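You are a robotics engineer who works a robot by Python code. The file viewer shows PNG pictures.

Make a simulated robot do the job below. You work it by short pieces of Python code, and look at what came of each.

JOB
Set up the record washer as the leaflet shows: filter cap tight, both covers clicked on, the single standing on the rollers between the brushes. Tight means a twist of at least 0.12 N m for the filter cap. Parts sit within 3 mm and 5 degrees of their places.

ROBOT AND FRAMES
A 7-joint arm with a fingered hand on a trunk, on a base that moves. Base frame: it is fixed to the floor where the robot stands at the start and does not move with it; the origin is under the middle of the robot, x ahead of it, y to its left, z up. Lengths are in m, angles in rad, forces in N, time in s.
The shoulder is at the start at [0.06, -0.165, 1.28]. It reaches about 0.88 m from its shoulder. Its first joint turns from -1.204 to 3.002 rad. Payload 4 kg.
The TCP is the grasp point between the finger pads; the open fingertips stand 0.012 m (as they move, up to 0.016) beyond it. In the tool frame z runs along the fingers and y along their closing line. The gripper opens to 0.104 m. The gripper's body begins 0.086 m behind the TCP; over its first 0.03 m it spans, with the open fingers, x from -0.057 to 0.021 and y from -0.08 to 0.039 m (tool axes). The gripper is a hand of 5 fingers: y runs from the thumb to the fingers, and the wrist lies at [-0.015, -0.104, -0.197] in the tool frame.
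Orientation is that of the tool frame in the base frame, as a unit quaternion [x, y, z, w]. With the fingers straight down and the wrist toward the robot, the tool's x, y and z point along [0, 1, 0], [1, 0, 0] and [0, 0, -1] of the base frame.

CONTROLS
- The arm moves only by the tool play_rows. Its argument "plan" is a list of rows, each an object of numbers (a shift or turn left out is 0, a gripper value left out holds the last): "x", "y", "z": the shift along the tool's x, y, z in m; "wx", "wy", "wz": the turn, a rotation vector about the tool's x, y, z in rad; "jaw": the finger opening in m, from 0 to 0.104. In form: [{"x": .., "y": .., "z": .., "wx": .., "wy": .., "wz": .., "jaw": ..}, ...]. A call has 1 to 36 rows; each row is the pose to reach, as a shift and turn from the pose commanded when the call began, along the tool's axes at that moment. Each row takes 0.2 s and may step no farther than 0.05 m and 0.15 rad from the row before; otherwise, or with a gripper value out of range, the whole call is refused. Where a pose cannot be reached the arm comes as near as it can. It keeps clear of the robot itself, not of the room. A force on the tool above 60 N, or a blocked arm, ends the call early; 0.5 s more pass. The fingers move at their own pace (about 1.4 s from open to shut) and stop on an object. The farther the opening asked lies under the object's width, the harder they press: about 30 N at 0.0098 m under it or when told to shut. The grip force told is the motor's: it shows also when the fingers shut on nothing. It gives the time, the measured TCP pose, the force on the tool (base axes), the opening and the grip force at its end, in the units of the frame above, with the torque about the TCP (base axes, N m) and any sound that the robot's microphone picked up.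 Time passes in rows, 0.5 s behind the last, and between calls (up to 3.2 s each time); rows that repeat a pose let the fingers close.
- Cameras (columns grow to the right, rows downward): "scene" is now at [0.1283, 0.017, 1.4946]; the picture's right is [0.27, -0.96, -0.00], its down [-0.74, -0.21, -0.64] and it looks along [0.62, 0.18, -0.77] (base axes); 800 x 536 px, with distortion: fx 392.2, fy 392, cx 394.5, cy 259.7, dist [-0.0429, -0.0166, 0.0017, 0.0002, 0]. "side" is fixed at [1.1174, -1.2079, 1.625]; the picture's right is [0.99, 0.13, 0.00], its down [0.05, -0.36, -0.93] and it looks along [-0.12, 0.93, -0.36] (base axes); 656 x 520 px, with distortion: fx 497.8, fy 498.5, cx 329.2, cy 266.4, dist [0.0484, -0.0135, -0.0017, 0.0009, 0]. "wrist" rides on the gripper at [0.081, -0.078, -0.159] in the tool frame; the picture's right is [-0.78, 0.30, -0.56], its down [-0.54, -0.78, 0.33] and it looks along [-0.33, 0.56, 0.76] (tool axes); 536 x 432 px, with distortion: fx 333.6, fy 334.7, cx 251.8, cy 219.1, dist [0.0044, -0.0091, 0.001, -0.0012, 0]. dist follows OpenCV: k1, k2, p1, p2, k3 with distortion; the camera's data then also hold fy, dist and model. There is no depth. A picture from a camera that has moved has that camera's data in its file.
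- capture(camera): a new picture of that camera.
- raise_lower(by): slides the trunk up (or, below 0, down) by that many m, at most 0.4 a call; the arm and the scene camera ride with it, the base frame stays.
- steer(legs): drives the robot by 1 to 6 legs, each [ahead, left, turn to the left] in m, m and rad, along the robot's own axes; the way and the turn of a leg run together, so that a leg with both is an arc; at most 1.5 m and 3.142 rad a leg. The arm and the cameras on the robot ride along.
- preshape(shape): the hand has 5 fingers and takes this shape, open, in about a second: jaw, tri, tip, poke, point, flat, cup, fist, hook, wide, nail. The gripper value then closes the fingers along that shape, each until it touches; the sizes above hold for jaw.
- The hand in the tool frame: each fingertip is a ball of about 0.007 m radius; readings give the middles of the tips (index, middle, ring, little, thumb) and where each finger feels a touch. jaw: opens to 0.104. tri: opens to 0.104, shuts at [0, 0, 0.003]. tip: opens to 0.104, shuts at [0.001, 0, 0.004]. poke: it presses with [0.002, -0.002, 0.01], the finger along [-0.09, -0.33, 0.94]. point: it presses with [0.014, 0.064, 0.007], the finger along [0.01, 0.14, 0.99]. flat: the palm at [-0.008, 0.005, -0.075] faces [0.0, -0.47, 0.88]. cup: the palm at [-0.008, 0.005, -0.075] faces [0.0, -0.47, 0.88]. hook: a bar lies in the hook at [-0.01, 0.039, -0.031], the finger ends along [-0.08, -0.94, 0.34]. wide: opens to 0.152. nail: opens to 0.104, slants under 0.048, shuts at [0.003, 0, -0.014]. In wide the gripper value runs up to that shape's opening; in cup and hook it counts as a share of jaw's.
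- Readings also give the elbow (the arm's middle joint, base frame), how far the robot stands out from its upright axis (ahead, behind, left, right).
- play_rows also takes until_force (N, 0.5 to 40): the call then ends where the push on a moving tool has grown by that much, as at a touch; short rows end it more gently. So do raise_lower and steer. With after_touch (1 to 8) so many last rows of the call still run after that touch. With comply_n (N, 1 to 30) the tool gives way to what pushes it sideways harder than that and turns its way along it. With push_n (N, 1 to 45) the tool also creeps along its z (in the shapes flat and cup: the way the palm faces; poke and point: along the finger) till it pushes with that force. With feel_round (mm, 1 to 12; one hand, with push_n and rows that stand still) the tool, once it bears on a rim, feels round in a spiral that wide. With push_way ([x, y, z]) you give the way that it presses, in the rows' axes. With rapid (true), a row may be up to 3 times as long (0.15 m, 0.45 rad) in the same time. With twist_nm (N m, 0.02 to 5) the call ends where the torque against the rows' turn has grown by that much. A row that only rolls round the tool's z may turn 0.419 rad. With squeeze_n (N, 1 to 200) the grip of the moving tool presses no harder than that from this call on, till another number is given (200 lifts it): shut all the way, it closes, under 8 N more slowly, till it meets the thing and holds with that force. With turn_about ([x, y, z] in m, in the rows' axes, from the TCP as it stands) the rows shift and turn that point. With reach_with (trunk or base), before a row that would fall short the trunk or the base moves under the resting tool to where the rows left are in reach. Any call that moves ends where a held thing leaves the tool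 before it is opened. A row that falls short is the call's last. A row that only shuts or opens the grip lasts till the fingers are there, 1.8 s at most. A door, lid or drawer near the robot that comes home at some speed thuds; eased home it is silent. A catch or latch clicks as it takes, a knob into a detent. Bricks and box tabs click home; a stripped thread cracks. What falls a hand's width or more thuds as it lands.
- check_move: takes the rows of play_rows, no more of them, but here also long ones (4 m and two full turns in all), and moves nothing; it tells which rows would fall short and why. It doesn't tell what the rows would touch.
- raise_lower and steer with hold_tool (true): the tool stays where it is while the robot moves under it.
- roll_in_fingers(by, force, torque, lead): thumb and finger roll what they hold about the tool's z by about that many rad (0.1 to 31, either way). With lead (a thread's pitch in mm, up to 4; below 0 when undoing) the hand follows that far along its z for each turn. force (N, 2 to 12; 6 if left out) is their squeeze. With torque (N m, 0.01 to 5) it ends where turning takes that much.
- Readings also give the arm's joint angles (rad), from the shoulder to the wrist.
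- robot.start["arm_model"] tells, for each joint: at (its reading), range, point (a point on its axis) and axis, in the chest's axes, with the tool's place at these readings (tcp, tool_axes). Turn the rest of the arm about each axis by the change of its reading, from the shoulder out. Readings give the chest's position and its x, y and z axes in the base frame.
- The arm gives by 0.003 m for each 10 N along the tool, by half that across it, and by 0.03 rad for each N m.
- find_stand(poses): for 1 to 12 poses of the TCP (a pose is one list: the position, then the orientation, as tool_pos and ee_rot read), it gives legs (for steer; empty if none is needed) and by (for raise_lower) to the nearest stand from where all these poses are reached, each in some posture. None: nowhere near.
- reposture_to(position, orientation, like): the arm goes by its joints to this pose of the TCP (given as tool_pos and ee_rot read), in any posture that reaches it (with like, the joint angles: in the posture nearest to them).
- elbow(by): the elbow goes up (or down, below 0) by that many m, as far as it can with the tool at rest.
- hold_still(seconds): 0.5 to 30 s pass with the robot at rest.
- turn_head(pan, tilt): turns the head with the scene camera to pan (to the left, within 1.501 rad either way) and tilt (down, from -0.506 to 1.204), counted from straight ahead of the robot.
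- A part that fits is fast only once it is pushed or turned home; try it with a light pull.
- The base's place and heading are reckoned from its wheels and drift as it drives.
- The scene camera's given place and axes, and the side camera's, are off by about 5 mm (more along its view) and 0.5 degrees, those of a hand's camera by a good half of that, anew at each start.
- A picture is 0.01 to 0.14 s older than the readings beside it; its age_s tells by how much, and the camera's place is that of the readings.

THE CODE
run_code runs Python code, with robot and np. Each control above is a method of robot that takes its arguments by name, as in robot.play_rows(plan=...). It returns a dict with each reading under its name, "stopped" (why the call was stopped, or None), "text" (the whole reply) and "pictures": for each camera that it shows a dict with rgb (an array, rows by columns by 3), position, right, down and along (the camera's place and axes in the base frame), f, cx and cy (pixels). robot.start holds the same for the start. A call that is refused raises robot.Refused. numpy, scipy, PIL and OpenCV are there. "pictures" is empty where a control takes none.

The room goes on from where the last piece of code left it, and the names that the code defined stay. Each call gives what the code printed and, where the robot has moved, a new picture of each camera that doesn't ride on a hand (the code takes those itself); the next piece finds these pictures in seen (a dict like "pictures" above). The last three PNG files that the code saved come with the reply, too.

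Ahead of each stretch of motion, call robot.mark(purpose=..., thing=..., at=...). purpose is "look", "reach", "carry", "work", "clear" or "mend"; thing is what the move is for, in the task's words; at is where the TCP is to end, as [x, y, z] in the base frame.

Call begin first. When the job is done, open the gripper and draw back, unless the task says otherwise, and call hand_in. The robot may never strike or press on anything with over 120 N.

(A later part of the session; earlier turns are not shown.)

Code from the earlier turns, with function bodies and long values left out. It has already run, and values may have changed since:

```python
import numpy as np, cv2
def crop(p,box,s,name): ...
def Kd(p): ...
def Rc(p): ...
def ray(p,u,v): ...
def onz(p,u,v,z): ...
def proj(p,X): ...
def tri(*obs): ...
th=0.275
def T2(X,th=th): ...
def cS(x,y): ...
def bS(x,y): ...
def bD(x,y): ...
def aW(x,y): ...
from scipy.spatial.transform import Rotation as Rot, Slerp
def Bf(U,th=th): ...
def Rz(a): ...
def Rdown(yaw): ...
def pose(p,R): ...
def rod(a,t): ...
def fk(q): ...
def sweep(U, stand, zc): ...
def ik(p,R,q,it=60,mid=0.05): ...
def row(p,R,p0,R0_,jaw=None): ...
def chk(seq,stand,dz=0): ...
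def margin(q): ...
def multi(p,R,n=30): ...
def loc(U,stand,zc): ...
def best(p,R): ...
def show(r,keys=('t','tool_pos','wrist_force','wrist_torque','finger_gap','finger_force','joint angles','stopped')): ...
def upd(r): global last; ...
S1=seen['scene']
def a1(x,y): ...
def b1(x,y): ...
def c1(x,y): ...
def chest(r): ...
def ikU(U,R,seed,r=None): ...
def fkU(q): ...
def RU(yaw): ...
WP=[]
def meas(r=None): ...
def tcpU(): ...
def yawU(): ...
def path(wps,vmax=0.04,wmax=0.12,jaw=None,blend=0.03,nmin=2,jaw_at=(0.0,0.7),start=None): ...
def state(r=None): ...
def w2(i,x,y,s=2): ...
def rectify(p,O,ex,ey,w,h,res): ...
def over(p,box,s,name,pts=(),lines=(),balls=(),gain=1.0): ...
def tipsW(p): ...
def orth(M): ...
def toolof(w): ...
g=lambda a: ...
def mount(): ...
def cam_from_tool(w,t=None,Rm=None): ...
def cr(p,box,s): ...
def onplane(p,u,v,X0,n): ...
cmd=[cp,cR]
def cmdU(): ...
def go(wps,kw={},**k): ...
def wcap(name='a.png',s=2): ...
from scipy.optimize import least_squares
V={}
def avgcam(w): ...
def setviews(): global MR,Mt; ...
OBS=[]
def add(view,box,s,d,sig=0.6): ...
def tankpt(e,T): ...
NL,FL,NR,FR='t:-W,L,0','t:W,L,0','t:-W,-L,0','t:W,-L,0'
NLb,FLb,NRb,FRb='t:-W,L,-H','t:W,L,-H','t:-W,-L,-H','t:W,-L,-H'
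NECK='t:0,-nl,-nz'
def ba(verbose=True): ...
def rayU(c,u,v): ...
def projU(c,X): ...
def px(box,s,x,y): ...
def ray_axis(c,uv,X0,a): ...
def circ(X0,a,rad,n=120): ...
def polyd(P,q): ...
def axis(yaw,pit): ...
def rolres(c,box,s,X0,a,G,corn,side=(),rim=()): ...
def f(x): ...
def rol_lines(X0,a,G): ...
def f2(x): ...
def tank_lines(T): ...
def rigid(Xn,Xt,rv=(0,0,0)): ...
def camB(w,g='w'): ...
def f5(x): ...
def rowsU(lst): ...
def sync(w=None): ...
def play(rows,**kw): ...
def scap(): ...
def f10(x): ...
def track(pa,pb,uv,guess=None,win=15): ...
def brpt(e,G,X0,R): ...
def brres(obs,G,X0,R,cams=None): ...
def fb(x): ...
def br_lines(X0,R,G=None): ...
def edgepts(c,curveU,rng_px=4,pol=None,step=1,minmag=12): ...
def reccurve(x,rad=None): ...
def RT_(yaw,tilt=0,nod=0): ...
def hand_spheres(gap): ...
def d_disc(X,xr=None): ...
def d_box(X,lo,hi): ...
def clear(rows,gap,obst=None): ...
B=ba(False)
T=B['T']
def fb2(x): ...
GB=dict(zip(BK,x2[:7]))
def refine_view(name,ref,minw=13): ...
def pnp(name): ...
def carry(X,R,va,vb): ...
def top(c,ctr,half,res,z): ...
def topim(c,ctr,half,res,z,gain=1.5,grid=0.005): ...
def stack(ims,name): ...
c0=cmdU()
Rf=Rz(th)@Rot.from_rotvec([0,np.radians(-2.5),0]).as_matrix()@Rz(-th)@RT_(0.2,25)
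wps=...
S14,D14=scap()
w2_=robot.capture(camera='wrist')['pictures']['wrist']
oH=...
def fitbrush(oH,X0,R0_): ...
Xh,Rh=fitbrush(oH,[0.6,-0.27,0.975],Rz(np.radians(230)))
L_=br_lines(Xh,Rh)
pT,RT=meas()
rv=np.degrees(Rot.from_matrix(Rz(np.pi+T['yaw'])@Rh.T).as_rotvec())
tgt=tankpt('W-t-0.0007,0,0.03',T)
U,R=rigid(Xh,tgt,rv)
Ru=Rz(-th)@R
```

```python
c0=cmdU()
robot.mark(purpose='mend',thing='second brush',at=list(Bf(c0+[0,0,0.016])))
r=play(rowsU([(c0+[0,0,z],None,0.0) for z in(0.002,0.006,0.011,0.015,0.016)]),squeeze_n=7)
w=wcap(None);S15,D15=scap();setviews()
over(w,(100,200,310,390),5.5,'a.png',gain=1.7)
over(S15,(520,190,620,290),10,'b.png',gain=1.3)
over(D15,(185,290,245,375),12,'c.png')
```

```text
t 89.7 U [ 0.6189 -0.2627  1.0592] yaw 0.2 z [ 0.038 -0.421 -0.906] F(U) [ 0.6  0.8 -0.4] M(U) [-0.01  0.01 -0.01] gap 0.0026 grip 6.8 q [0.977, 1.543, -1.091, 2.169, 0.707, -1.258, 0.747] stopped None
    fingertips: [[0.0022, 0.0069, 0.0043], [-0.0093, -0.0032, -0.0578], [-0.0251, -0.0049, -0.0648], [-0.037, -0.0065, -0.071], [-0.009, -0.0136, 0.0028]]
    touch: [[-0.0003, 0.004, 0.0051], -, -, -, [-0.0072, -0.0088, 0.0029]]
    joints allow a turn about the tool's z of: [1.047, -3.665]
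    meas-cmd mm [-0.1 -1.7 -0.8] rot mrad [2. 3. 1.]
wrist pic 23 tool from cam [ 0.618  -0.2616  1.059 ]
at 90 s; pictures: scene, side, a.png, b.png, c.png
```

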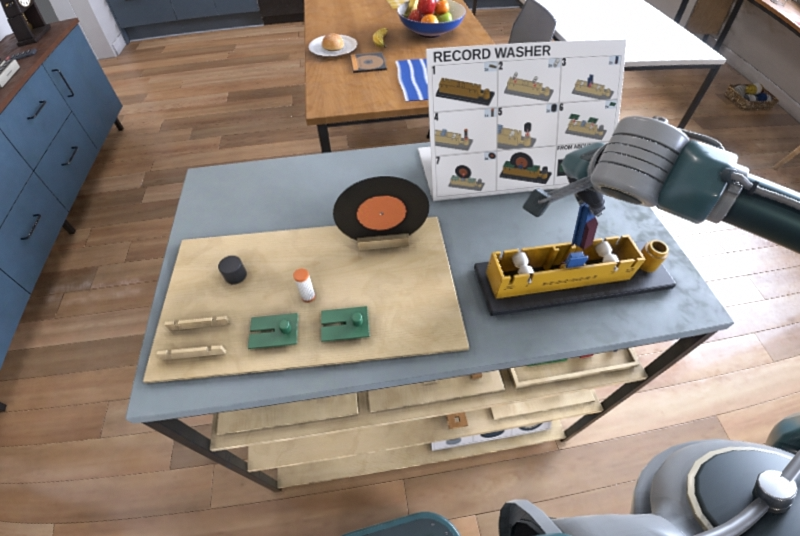

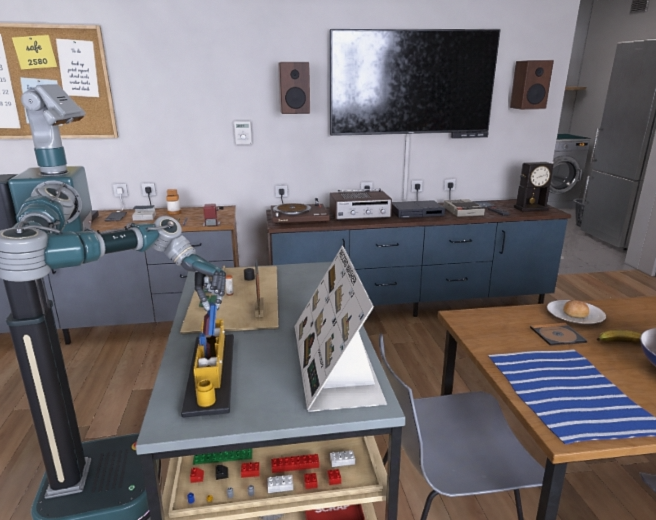

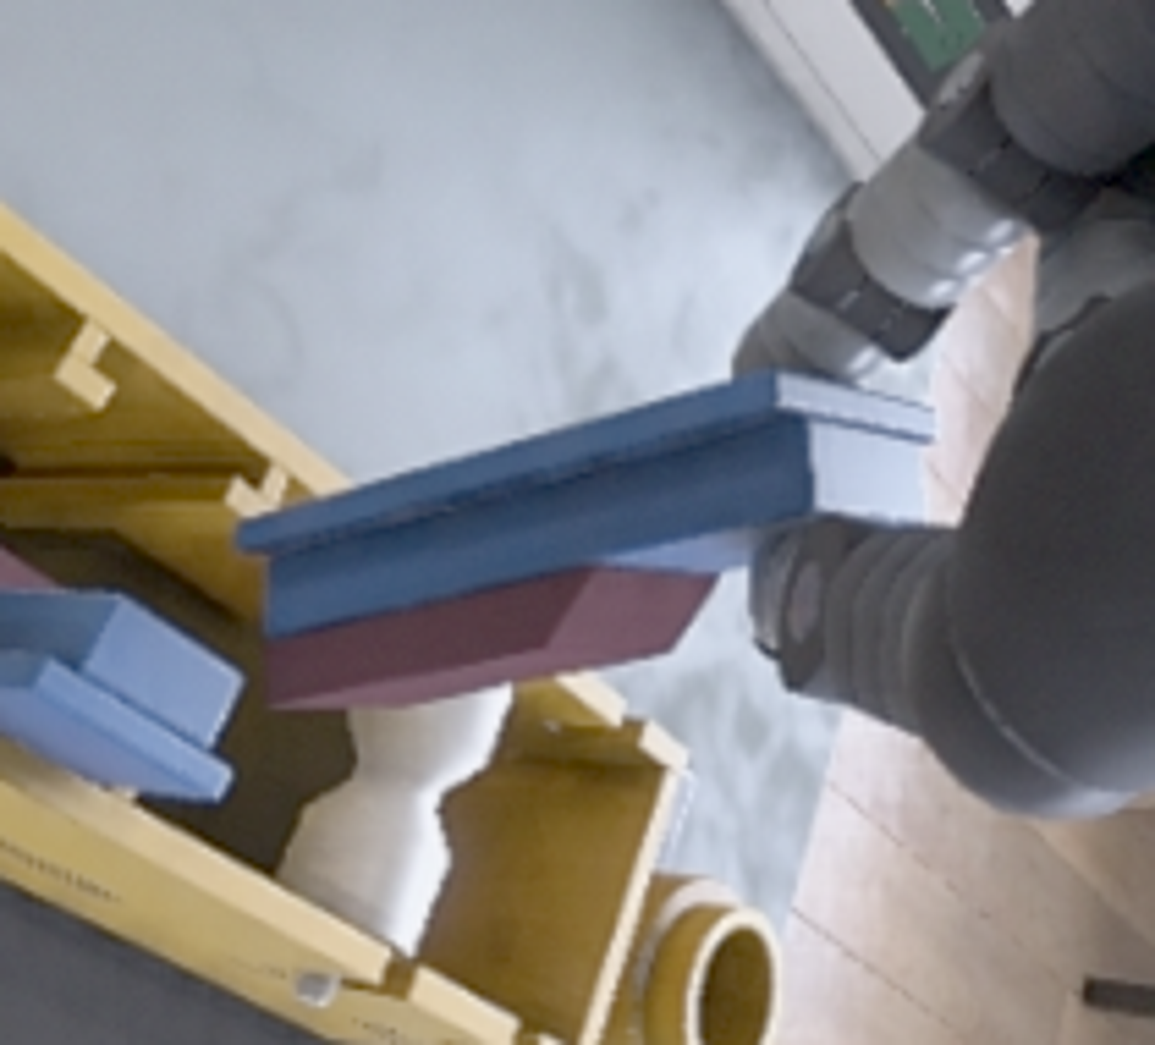

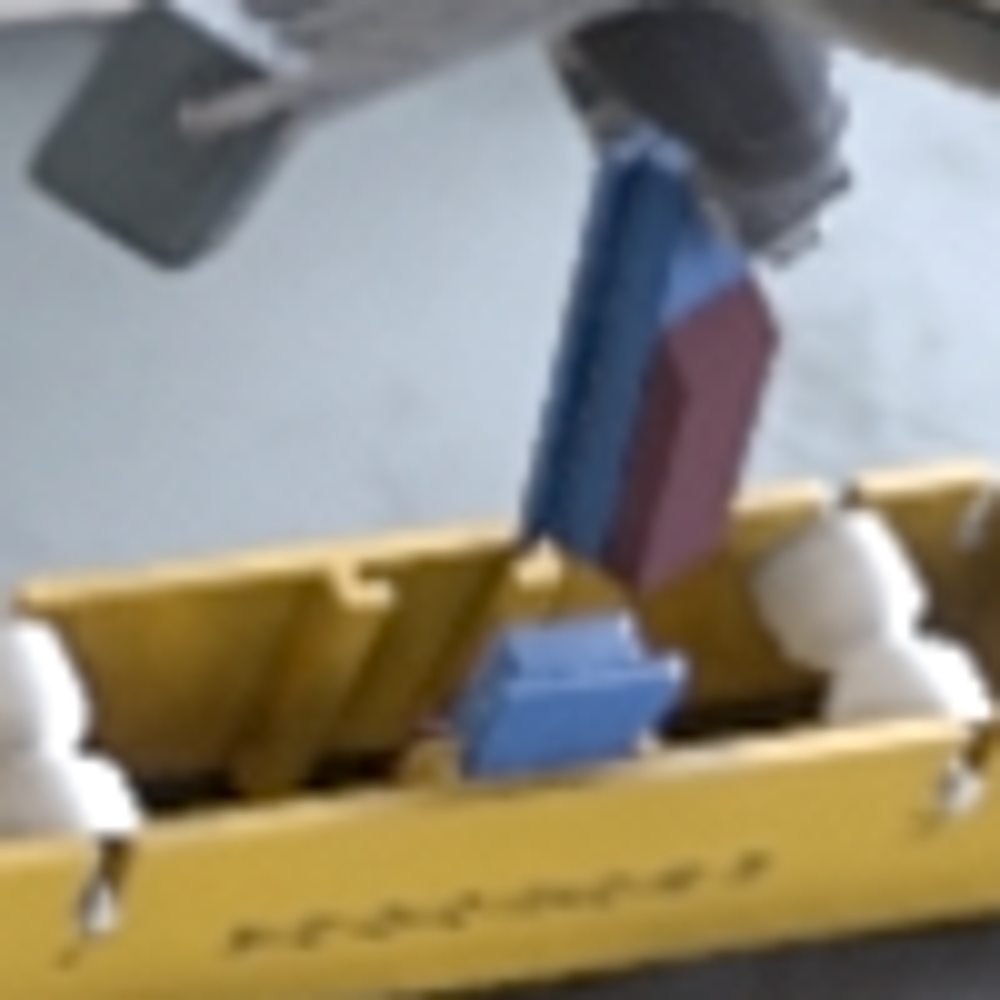

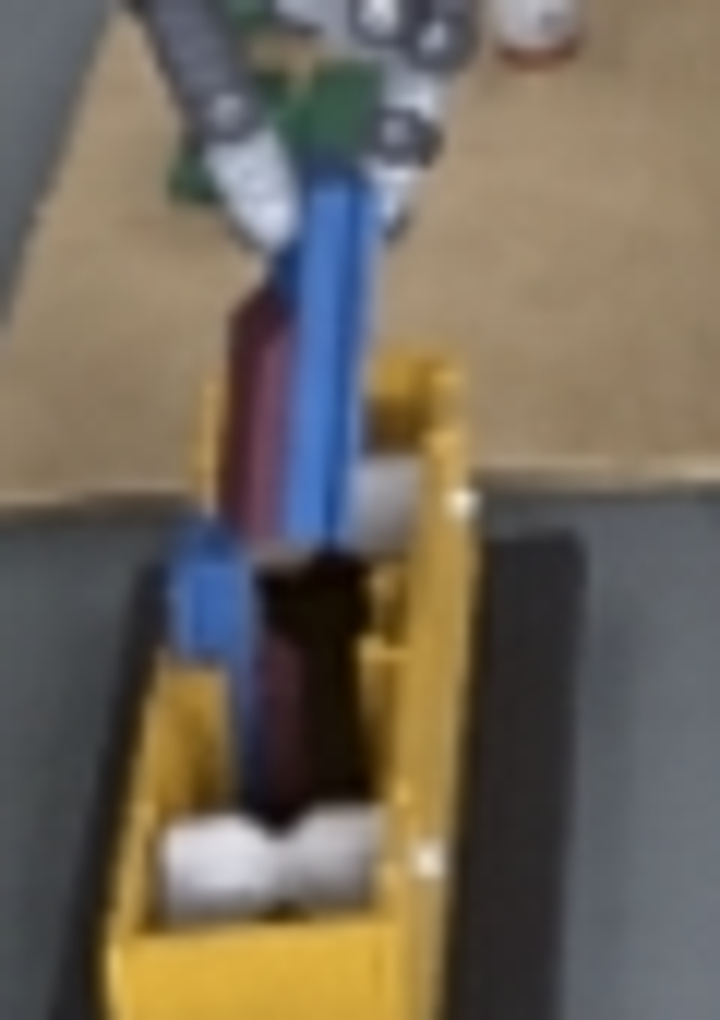

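```python
w2_=robot.capture(camera='wrist')['pictures']['wrist']
q_=[[143,297],[149,328],[241,268],[247,293]];print(track(WP[23],w2_,q_)[0]-q_)
refine_view('P23','P22');pnp('P23');V['S15']=(S15,'s',0);refine_view('S15','S14',11);pnp('S15')
oH=[('P23',(100,200),5.5,{'0,-fw,H':(777,371),'ft,-fw,H':(778,408),'ft,-bw,H':(808,417),'bt,-bw,H':(813,515),'0,fw,H':(932,408),'ft,fw,H':(933,443),'0,-fw,0':(238,522),'ft,-fw,0':(238,552),'bt,-bw,0':(267,640),'pt,-bw,0':(268,710),'pt,-bw,ph':(545,648),'pt,bw,ph':(672,652)}),
('S15',(520,190),10,{'pt,-bw,0':(640,598),'0,-fw,0':(518,537),'pt,-bw,ph':(685,385),'pt,bw,ph':(782,335),'0,-fw,H':(603,150)}),
('D',(185,290),12,{'pt,-bw,0':(218,522),'0,fw,0':(355,543),'pt,-bw,ph':(230,312)})]
Xh,Rh=fitbrush(oH,[0.61,-0.27,0.985],Rz(np.radians(205)))
L_=br_lines(Xh,Rh)
over(B['cams']['P23'],(100,200,310,390),5.5,'a.png',gain=1.7,lines=L_+tank_lines(T))
over(B['cams']['S15'],(520,190,620,290),10,'b.png',gain=1.3,lines=L_+tank_lines(T))
c=dict(B['cams']['D']);c['rgb']=D15['rgb'];over(c,(185,290,245,375),12,'c.png',lines=L_)
```

```text
[[ 0.0157 -0.0379]
 [-0.0172  0.0046]
 [ 0.0054  0.001 ]
 [ 0.038  -0.0236]]
P23 points 9
P23 shift mm [ 0.3673 -0.9761  0.5659] rms 0.39122198622762405
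S15 points 19
S15 shift mm [-0.1094  0.1672  0.6255] rms 1.3235821183222418
foot [ 0.6096 -0.2717  0.9862] rot from target [-4.2599 10.2049 24.2003] rms 0.5321667934799811 sd [ 0.3404  0.6103  0.6931  6.3343  5.7528 11.4774]
at 90 s; pictures: a.png, b.png, c.png
```

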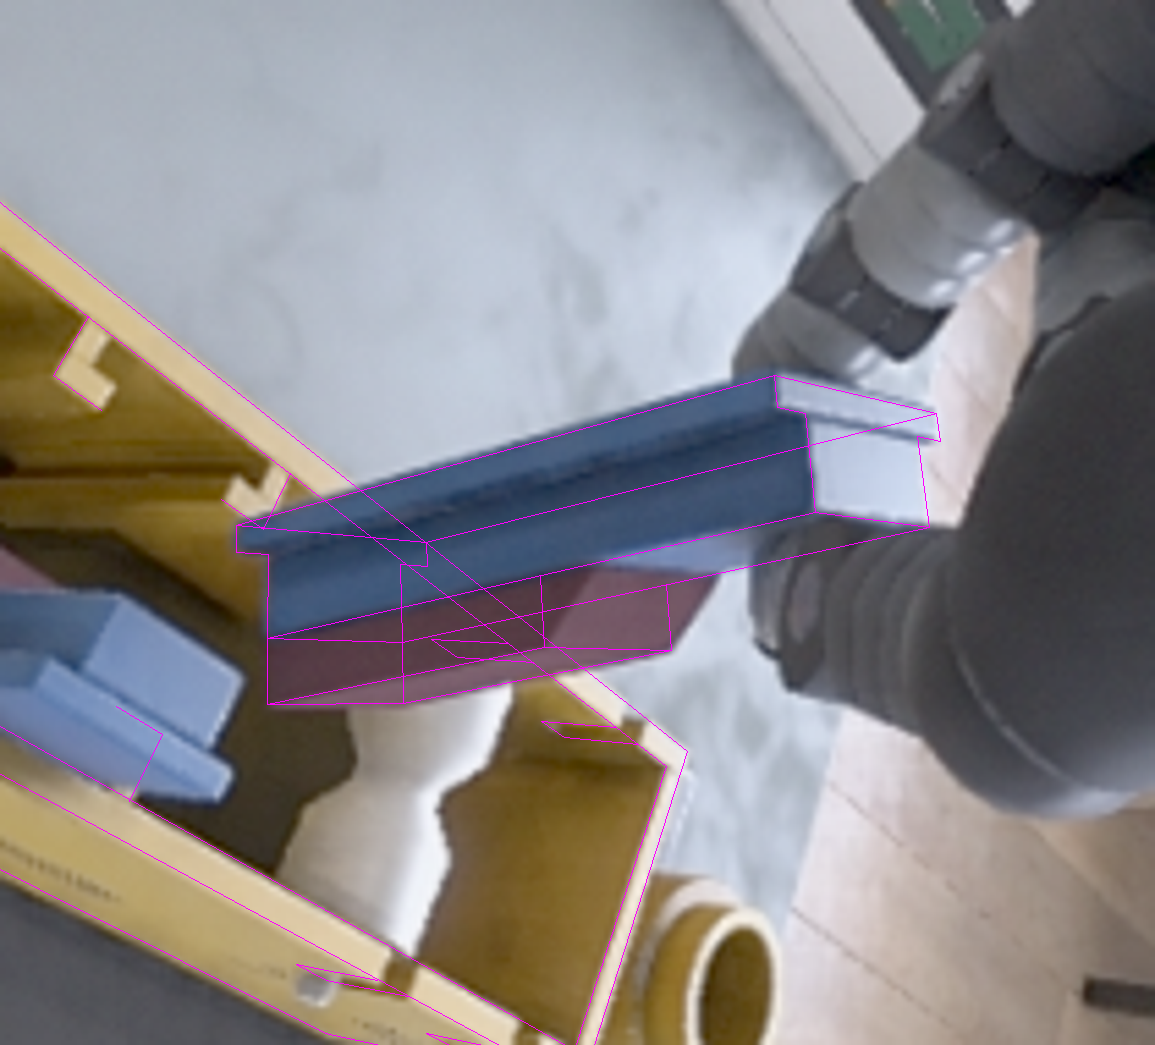

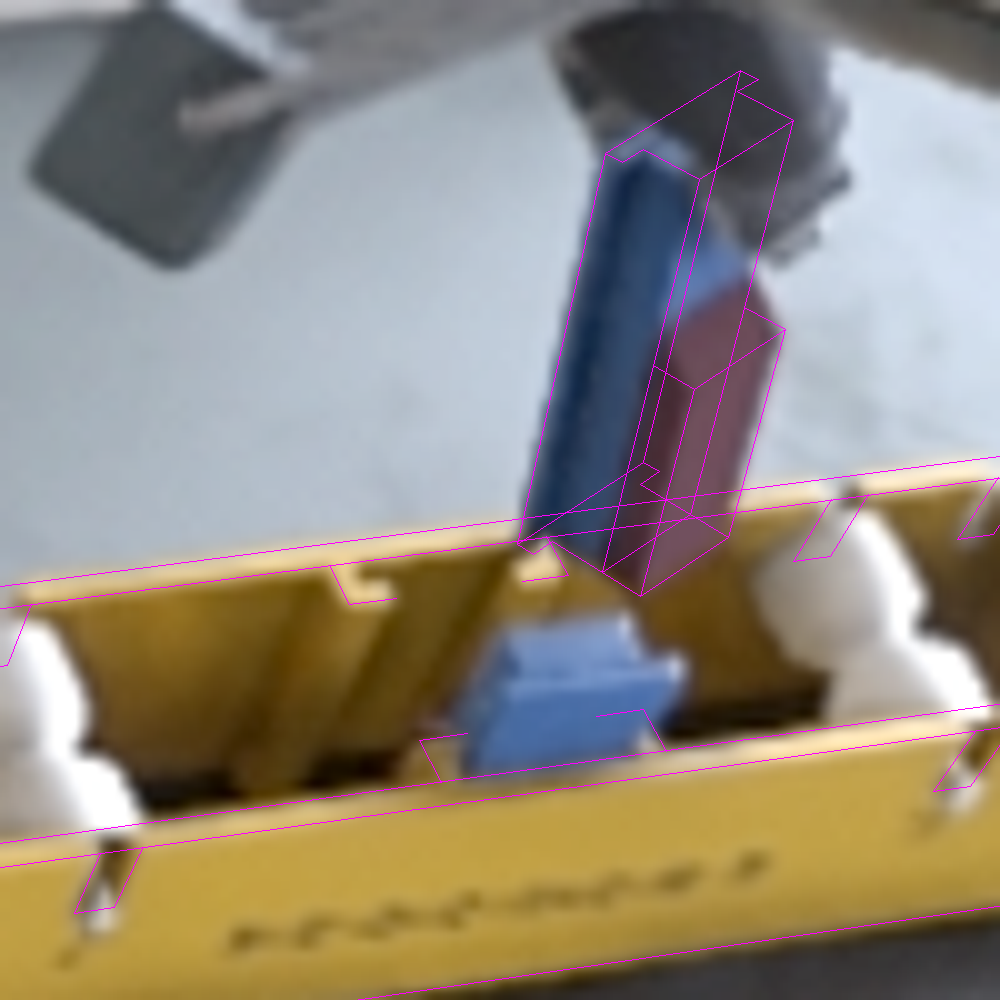

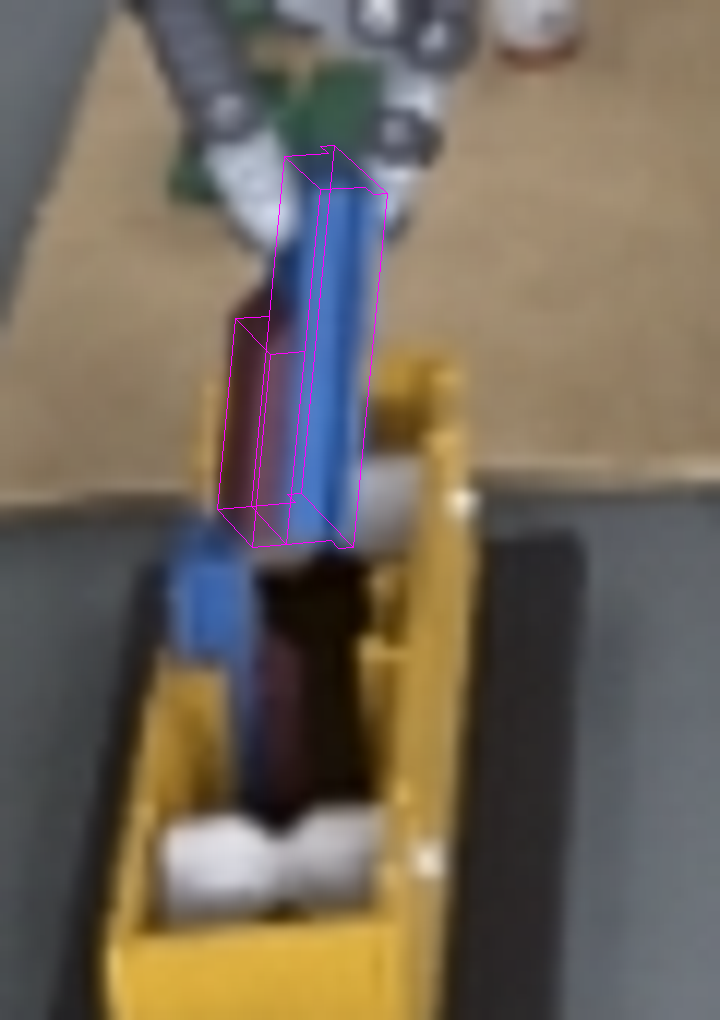

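```python
rv=np.degrees(Rot.from_matrix(Rz(np.pi+T['yaw'])@Rh.T).as_rotvec());tgt=tankpt('W-t-0.0008,0,0.005',T)
U,R=rigid(Xh,tgt,rv)
robot.mark(purpose='carry',thing='second brush',at=list(Bf(U-[0,0,0.06])))
r=go([(U+[0,0,0.024],R),(U,R)],vmax=0.012,wmax=0.07,blend=0.004)
w=wcap(None);S16,D16=scap();setviews()
Xp,Rp=Xh.copy(),Rh.copy()
over(w,(40,170,290,390),4.5,'a.png',gain=1.7)
over(S16,(520,200,620,300),10,'b.png',gain=1.3)
over(D16,(185,290,245,375),12,'c.png')
```

```text
t 92.2 U [ 0.6232 -0.2602  1.0387] yaw -24.8 z [ 0.038 -0.368 -0.929] F(U) [ 0.8 -0.6  0.6] M(U) [0. 0. 0.] gap 0.0013 grip 6.9 q [0.902, 1.412, -1.108, 2.162, 0.473, -1.529, 1.264] stopped None
    fingertips: [[0.0022, 0.0071, 0.0047], [-0.0093, -0.0032, -0.0578], [-0.0251, -0.0049, -0.0648], [-0.037, -0.0065, -0.071], [-0.009, -0.0136, 0.0028]]
    touch: [[-0.0005, 0.0028, 0.0037], -, -, -, [-0.0076, -0.0092, 0.0028]]
    joints allow a turn about the tool's z of: [0.698, -4.189]
    meas-cmd mm [-0.1 -0.6  1.8] rot mrad [ 2. -0.  1.]
wrist pic 24 tool from cam [ 0.6239 -0.2599  1.0368]
at 92 s; pictures: scene, side, a.png, b.png, c.png
```

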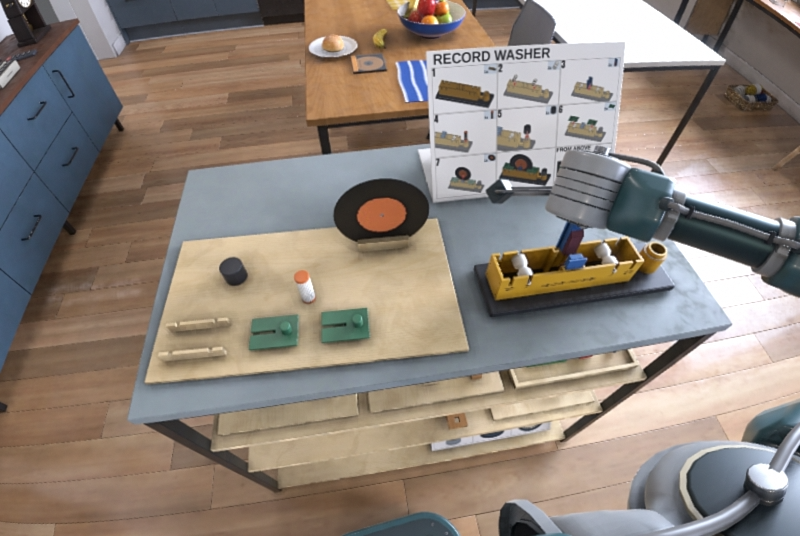

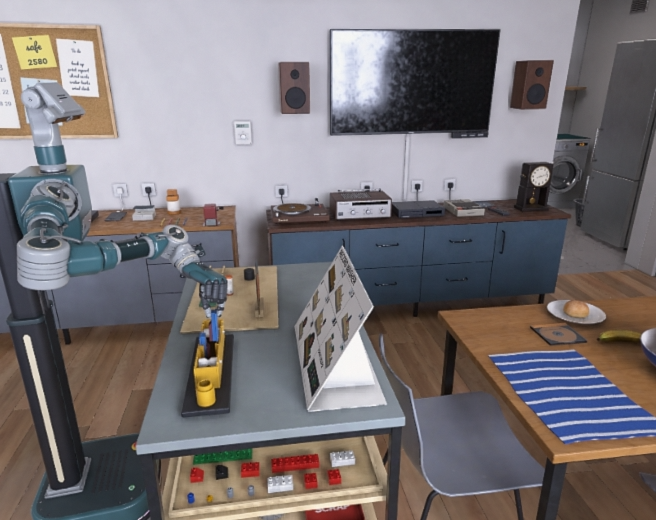

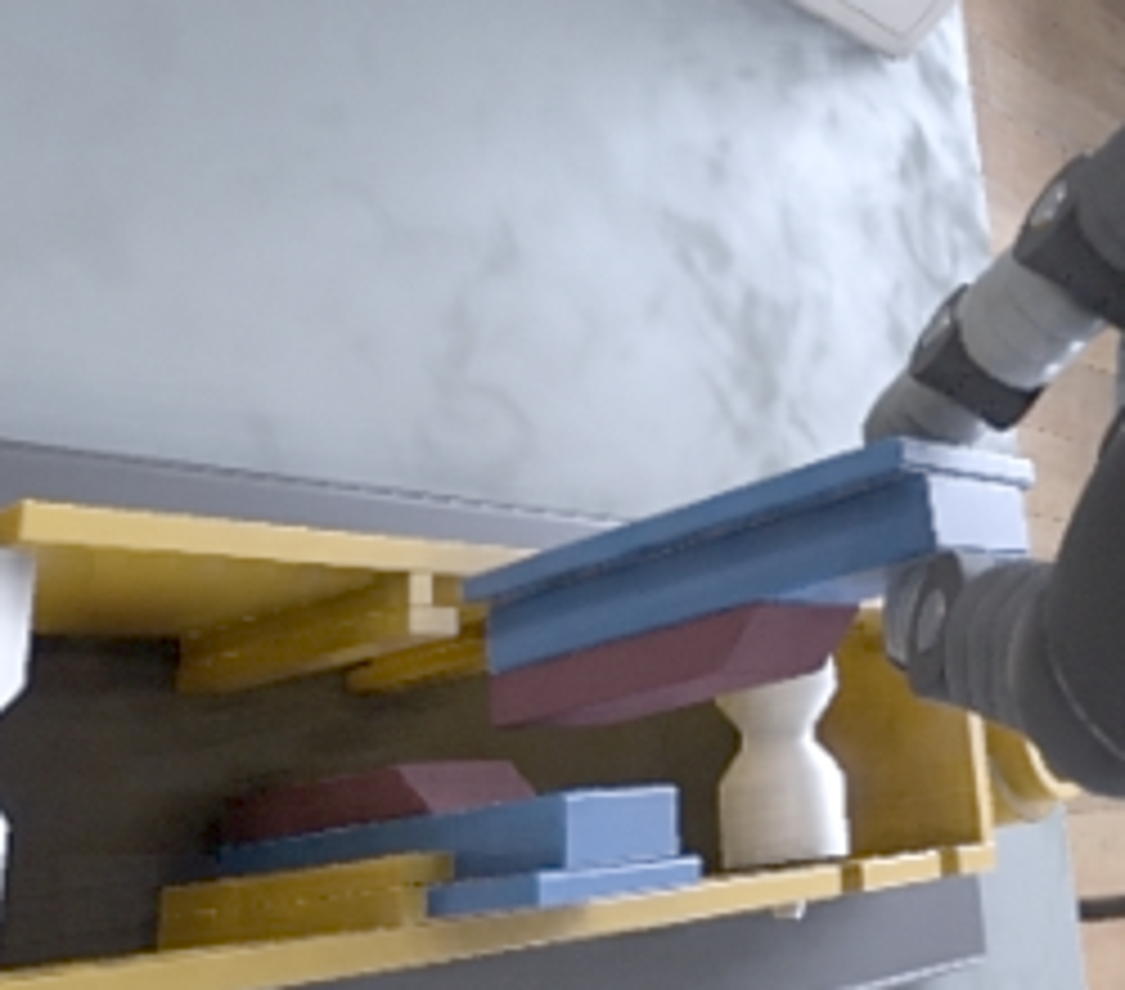

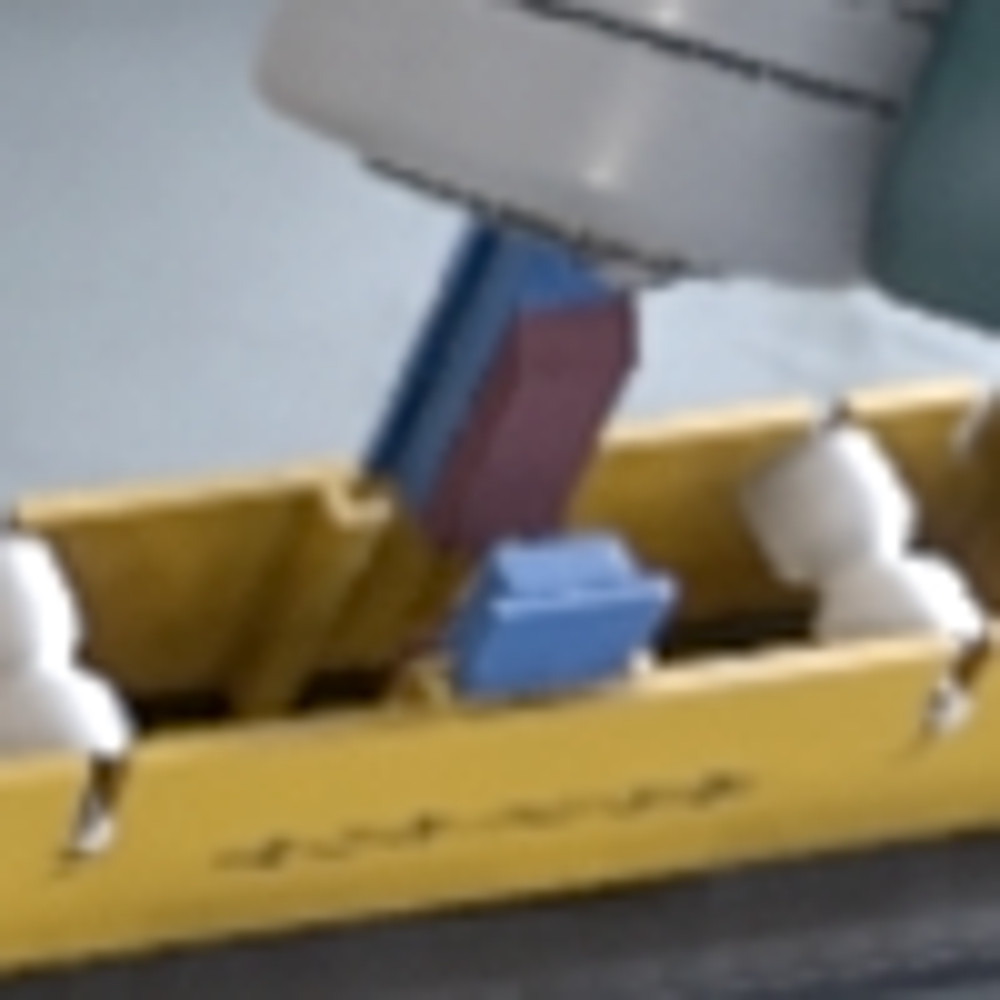

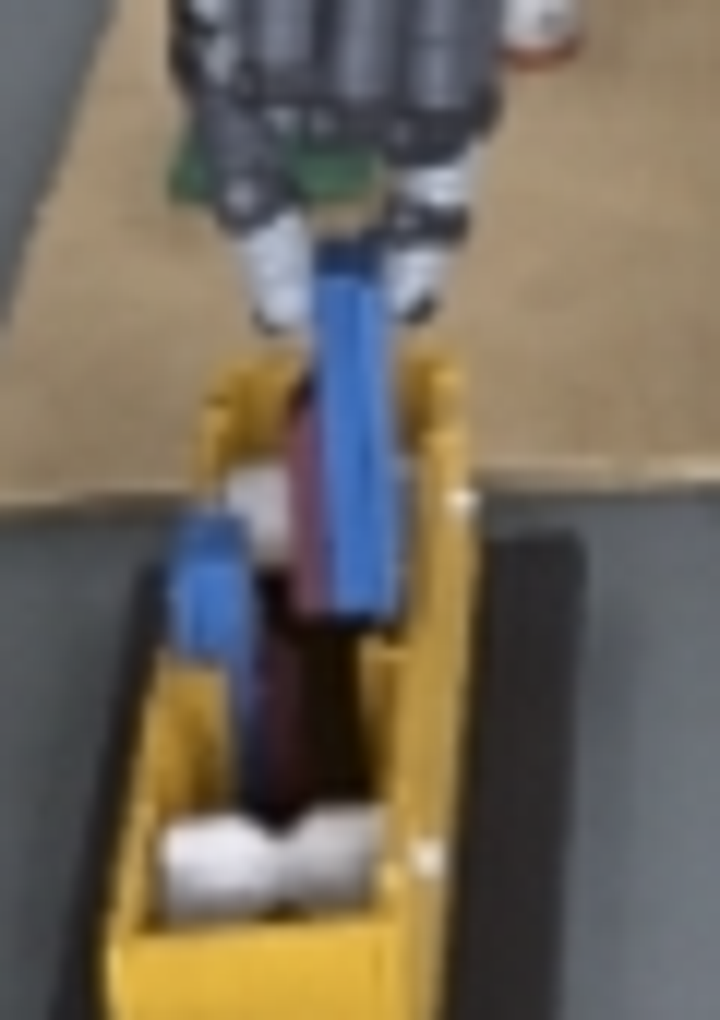

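```python
over(WP[24],(120,280,200,345),13,'a.png',gain=1.7)
over(WP[24],(0,265,140,420),7,'b.png',gain=1.5)
over(S16,(545,232,595,275),20,'c.png',gain=1.4)
q_=[[143,297],[149,328],[241,268],[247,293],[222,318]];print(track(WP[23],WP[24],q_,win=7)[0]-q_)
```

```text
[[-10.2026  17.4343]
 [ 22.0141   3.8919]
 [ -0.6847  -0.2738]
 [ -0.0877  -1.1935]
 [239.3011 -48.1106]]
at 92 s; pictures: a.png, b.png, c.png
```

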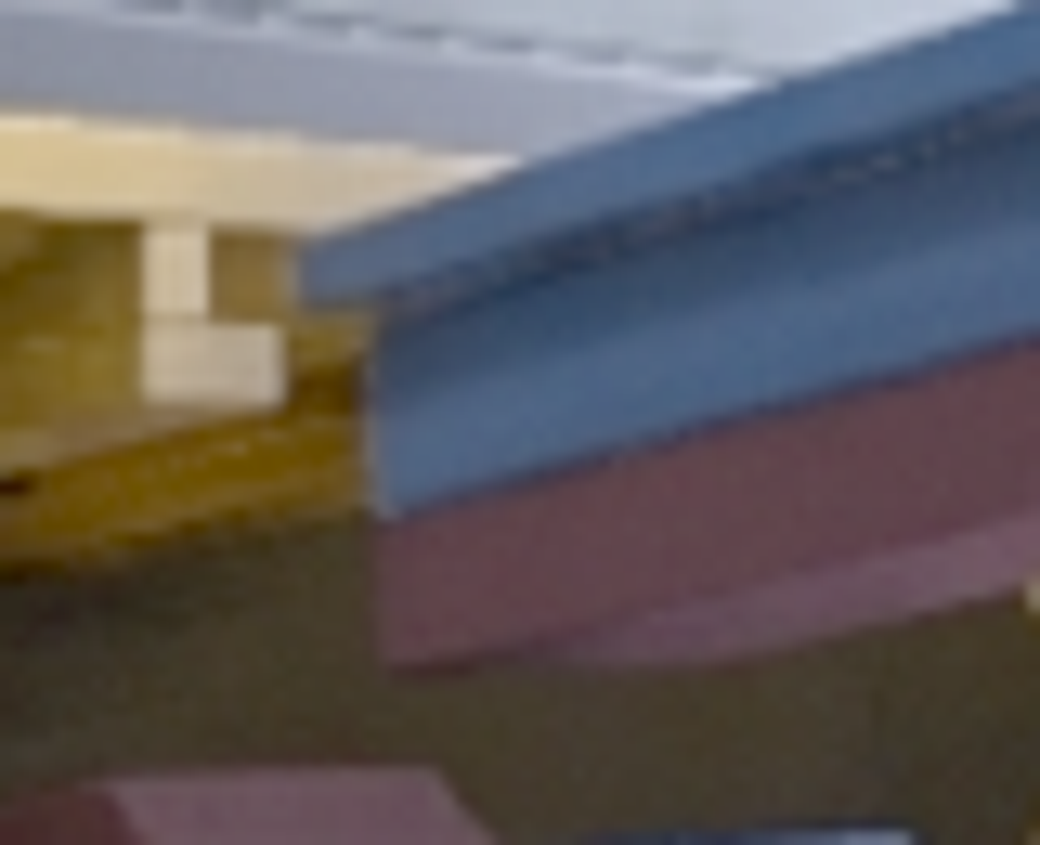

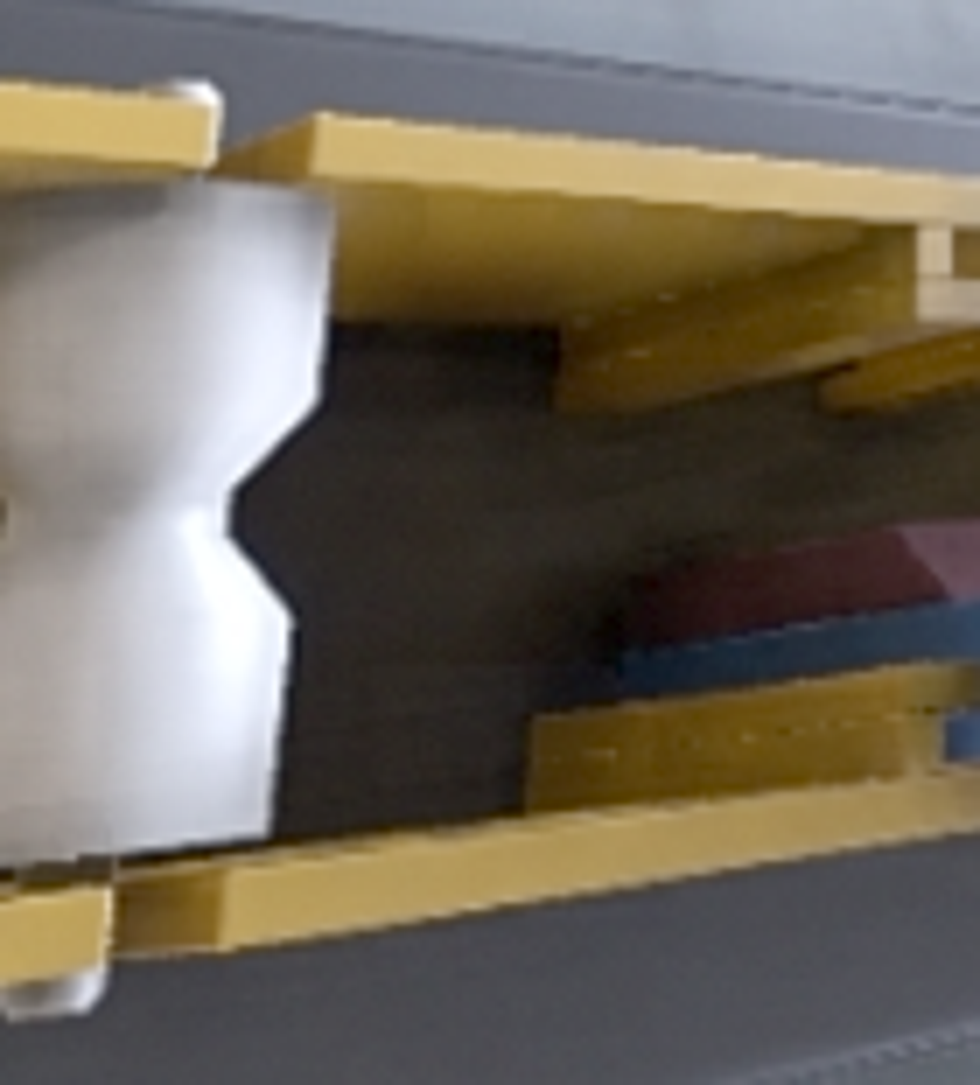

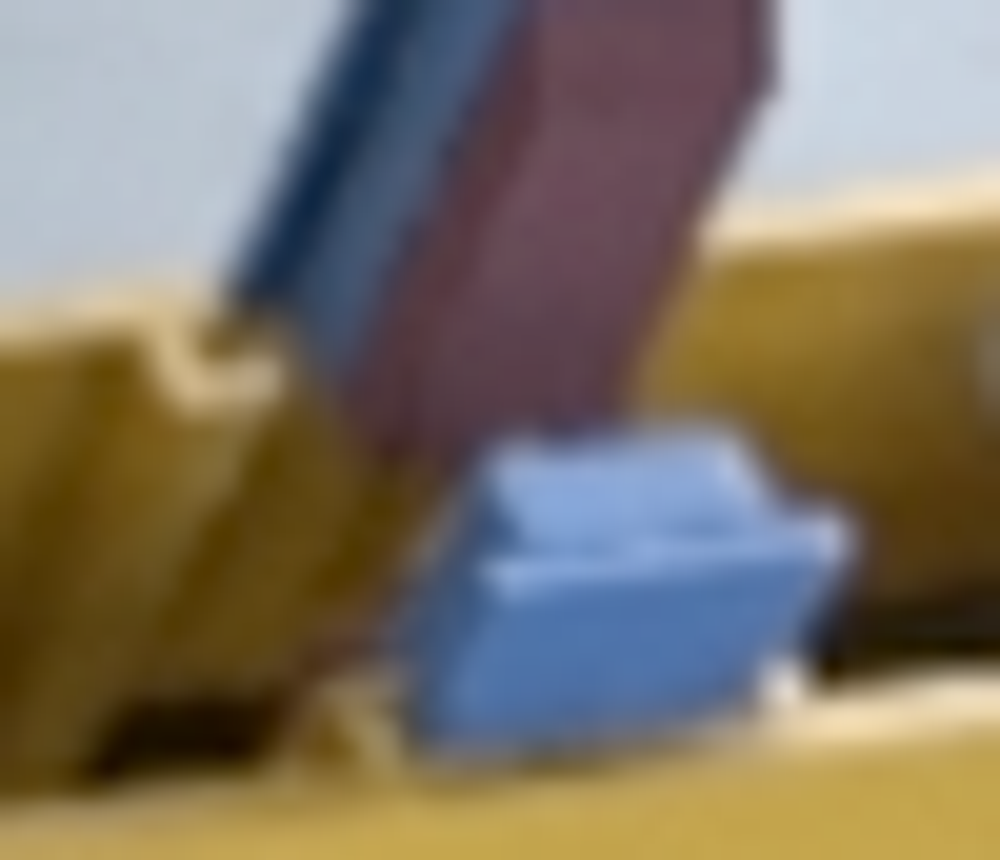

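```python
add('P24',(0,265),7,{'t:W,s1-sw,0':(318,110),'t:W-t,s1-sw,0':(311,175),'t:W-t,s1+sw,0':(213,168),'t:-W+t,s1-sw,0':(225,872),'t:-W,s1-sw,0':(218,952),'t:-W+t,s1+sw,0':(112,882),'t:W-t-cd,c1,-H':(553,412),'t:-W+t+cd,c1,-H':(530,717)},0.5)
add('P24',(120,280),13,{'t:W-t,c1,0':(142,222),'t:W-t-cd,c1,0':(142,402),'t:W-t-cd,c2,0':(286,405)},0.3)
add('P24',(40,170),4.5,{NR:(997,866),'t:-W,-s1+sw,0':(842,893),'t:-W,-s1-sw,0':(863,890)},0.6)
pnp('P24');V['S16']=(S16,'s',0)
add('S16',(520,200),10,{'t:W-t-cd,c1,0':(342,524),'t:W-t-cd,c2,0':(392,517),'t:W-t/2,-s1,0':(828,405),'t:-W+t/2,s1,0':(111,758),'t:-W+t/2,-s1,0':(978,628)},0.4)
for o in list(OBS):
    if o[0]=='S1' and o[1] in(NL,FL,NR,NLb,NRb,NECK):
        p1,er=track(S1,S16,[o[2:4]],win=11)
        if er[0]<12: OBS.append(('S16',o[1],float(p1[0,0]),float(p1[0,1]),0.6))
pnp('S16')
oH=[('P24',(120,280),13,{'0,-fw,0':(297,243),'ft,-fw,0':(300,308),'ft,-bw,0':(375,313),'bt,-bw,0':(378,525),'pt,-bw,0':(382,672)}),
('P24',(40,170),4.5,{'0,-fw,H':(902,436),'ft,-fw,H':(903,470),'ft,-bw,H':(928,474),'bt,-bw,H':(937,550),'0,fw,H':(1032,461),'ft,fw,H':(1034,488),'pt,-bw,ph':(720,665),'pt,bw,ph':(822,668)}),
('S16',(545,232),20,{'0,-fw,0':(218,293),'pt,-bw,0':(385,470),'pt,bw,ph':(782,85)}),
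('D',(185,290),12,{'pt,bw,0':(296,618),'0,fw,0':(402,617),'0,fw,H':(386,272)})]
Xh,Rh=fitbrush(oH,tgt,Rz(np.pi));print('target',tgt)
L_=br_lines(Xh,Rh)
over(B['cams']['P24'],(120,280,200,345),13,'a.png',gain=1.7,lines=L_+tank_lines(T)+br_lines(Xh-[0,0,Xh[2]-T['zt']],Rh)[:1])
over(B['cams']['S16'],(545,232,595,275),20,'b.png',gain=1.3,lines=L_+tank_lines(T))
```

```text
P24 shift mm [-0.5562 -1.1553  0.1765] rms 0.3475333494839157
S16 shift mm [-0.0949 -0.0534 -0.004 ] rms 0.29867330718212143
foot [ 0.6233 -0.2622  0.9632] rot from target [-0.1953  1.7227  1.6702] rms 0.5271224500241029 sd [ 0.2708  0.5543  0.6199  6.7844  4.3149 11.4716]
target [ 0.6244 -0.2628  0.9618]
at 92 s; pictures: a.png, b.png
```

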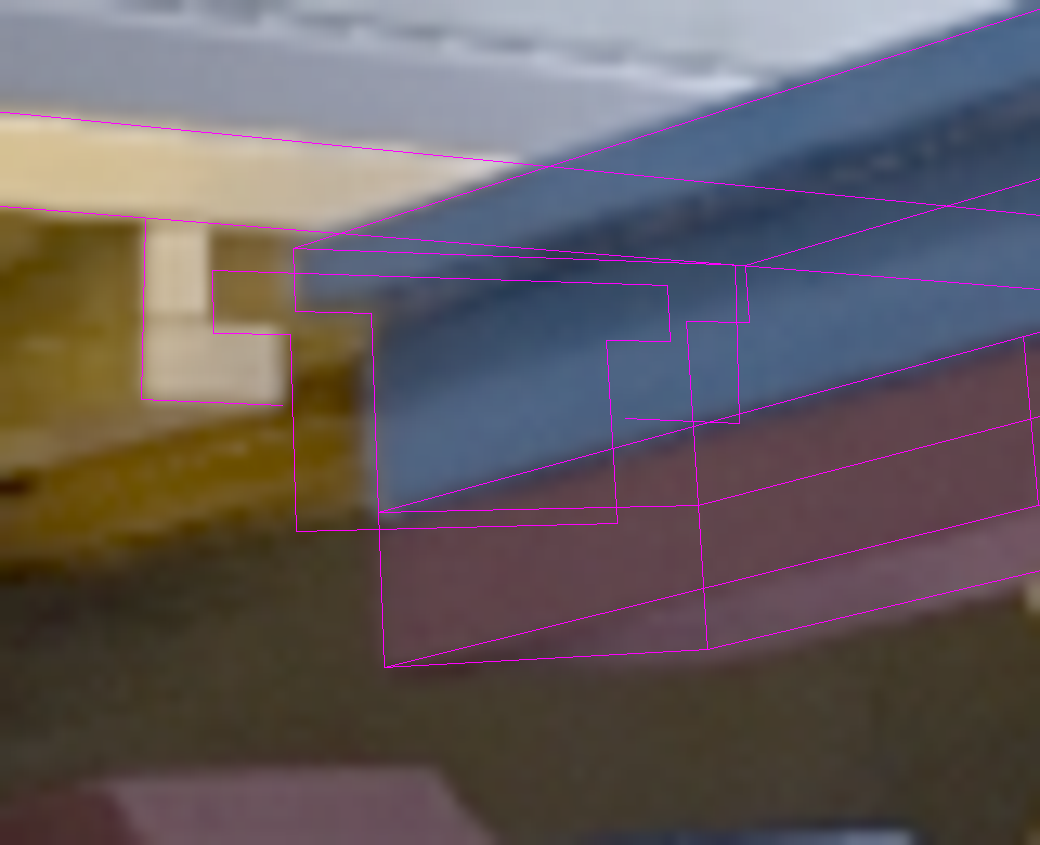

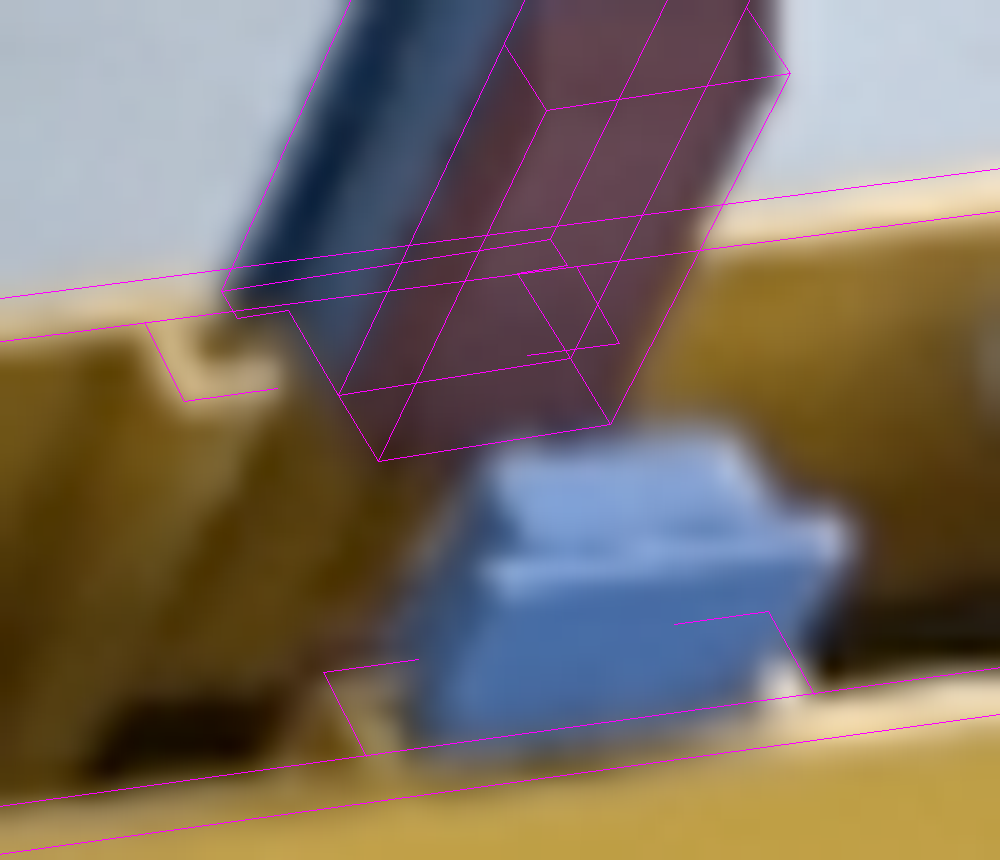

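```python
tgt=tankpt('W-t-0.0009,0,0.0012',T)
U,R=rigid(Xh,tgt,(0.2,-1.6,-1.4))
r=go([(U,R)],vmax=0.004,kw=dict(until_force=2))
w=wcap(None);S17,D17=scap();setviews()
refine_view('P25','P24');c=pnp('P25')
X2,R2=carry(Xh,Rh,'P24','P25');print(X2,np.degrees(Rot.from_matrix(R2@Rz(np.pi+T['yaw']).T).as_rotvec()),'target',tgt)
over(c,(120,280,200,345),13,'a.png',gain=1.7,lines=br_lines(X2,R2)[:1]+tank_lines(T))
over(S17,(545,232,595,275),20,'b.png',gain=1.4)
```

```text
t 93.3 U [ 0.6214 -0.2607  1.0321] yaw -26.1 z [ 0.055 -0.369 -0.928] F(U) [ 0.7  0.1 -0.8] M(U) [ 0.01 -0.01  0.  ] gap 0.0013 grip 7.2 q [0.883, 1.41, -1.119, 2.166, 0.435, -1.534, 1.316] stopped None
    fingertips: [[0.0022, 0.0071, 0.0047], [-0.0093, -0.0032, -0.0578], [-0.0251, -0.0049, -0.0648], [-0.037, -0.0065, -0.071], [-0.009, -0.0136, 0.0028]]
    touch: [[0.0004, 0.0031, 0.0041], -, -, -, [-0.0068, -0.0084, 0.0031]]
    joints allow a turn about the tool's z of: [0.698, -4.189]
    meas-cmd mm [-0.8 -0.3  0.4] rot mrad [-2.  1.  5.]
wrist pic 25 tool from cam [ 0.6221 -0.2615  1.0318]
P25 points 2
P25 shift mm [ 0.0351 -0.2297 -0.1417] rms 2.1729317670100854
[ 0.6242 -0.2624  0.9571] [-0.2407  0.1364  0.3161] target [ 0.6243 -0.2628  0.958 ]
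at 93 s; pictures: scene, side, a.png, b.png
```

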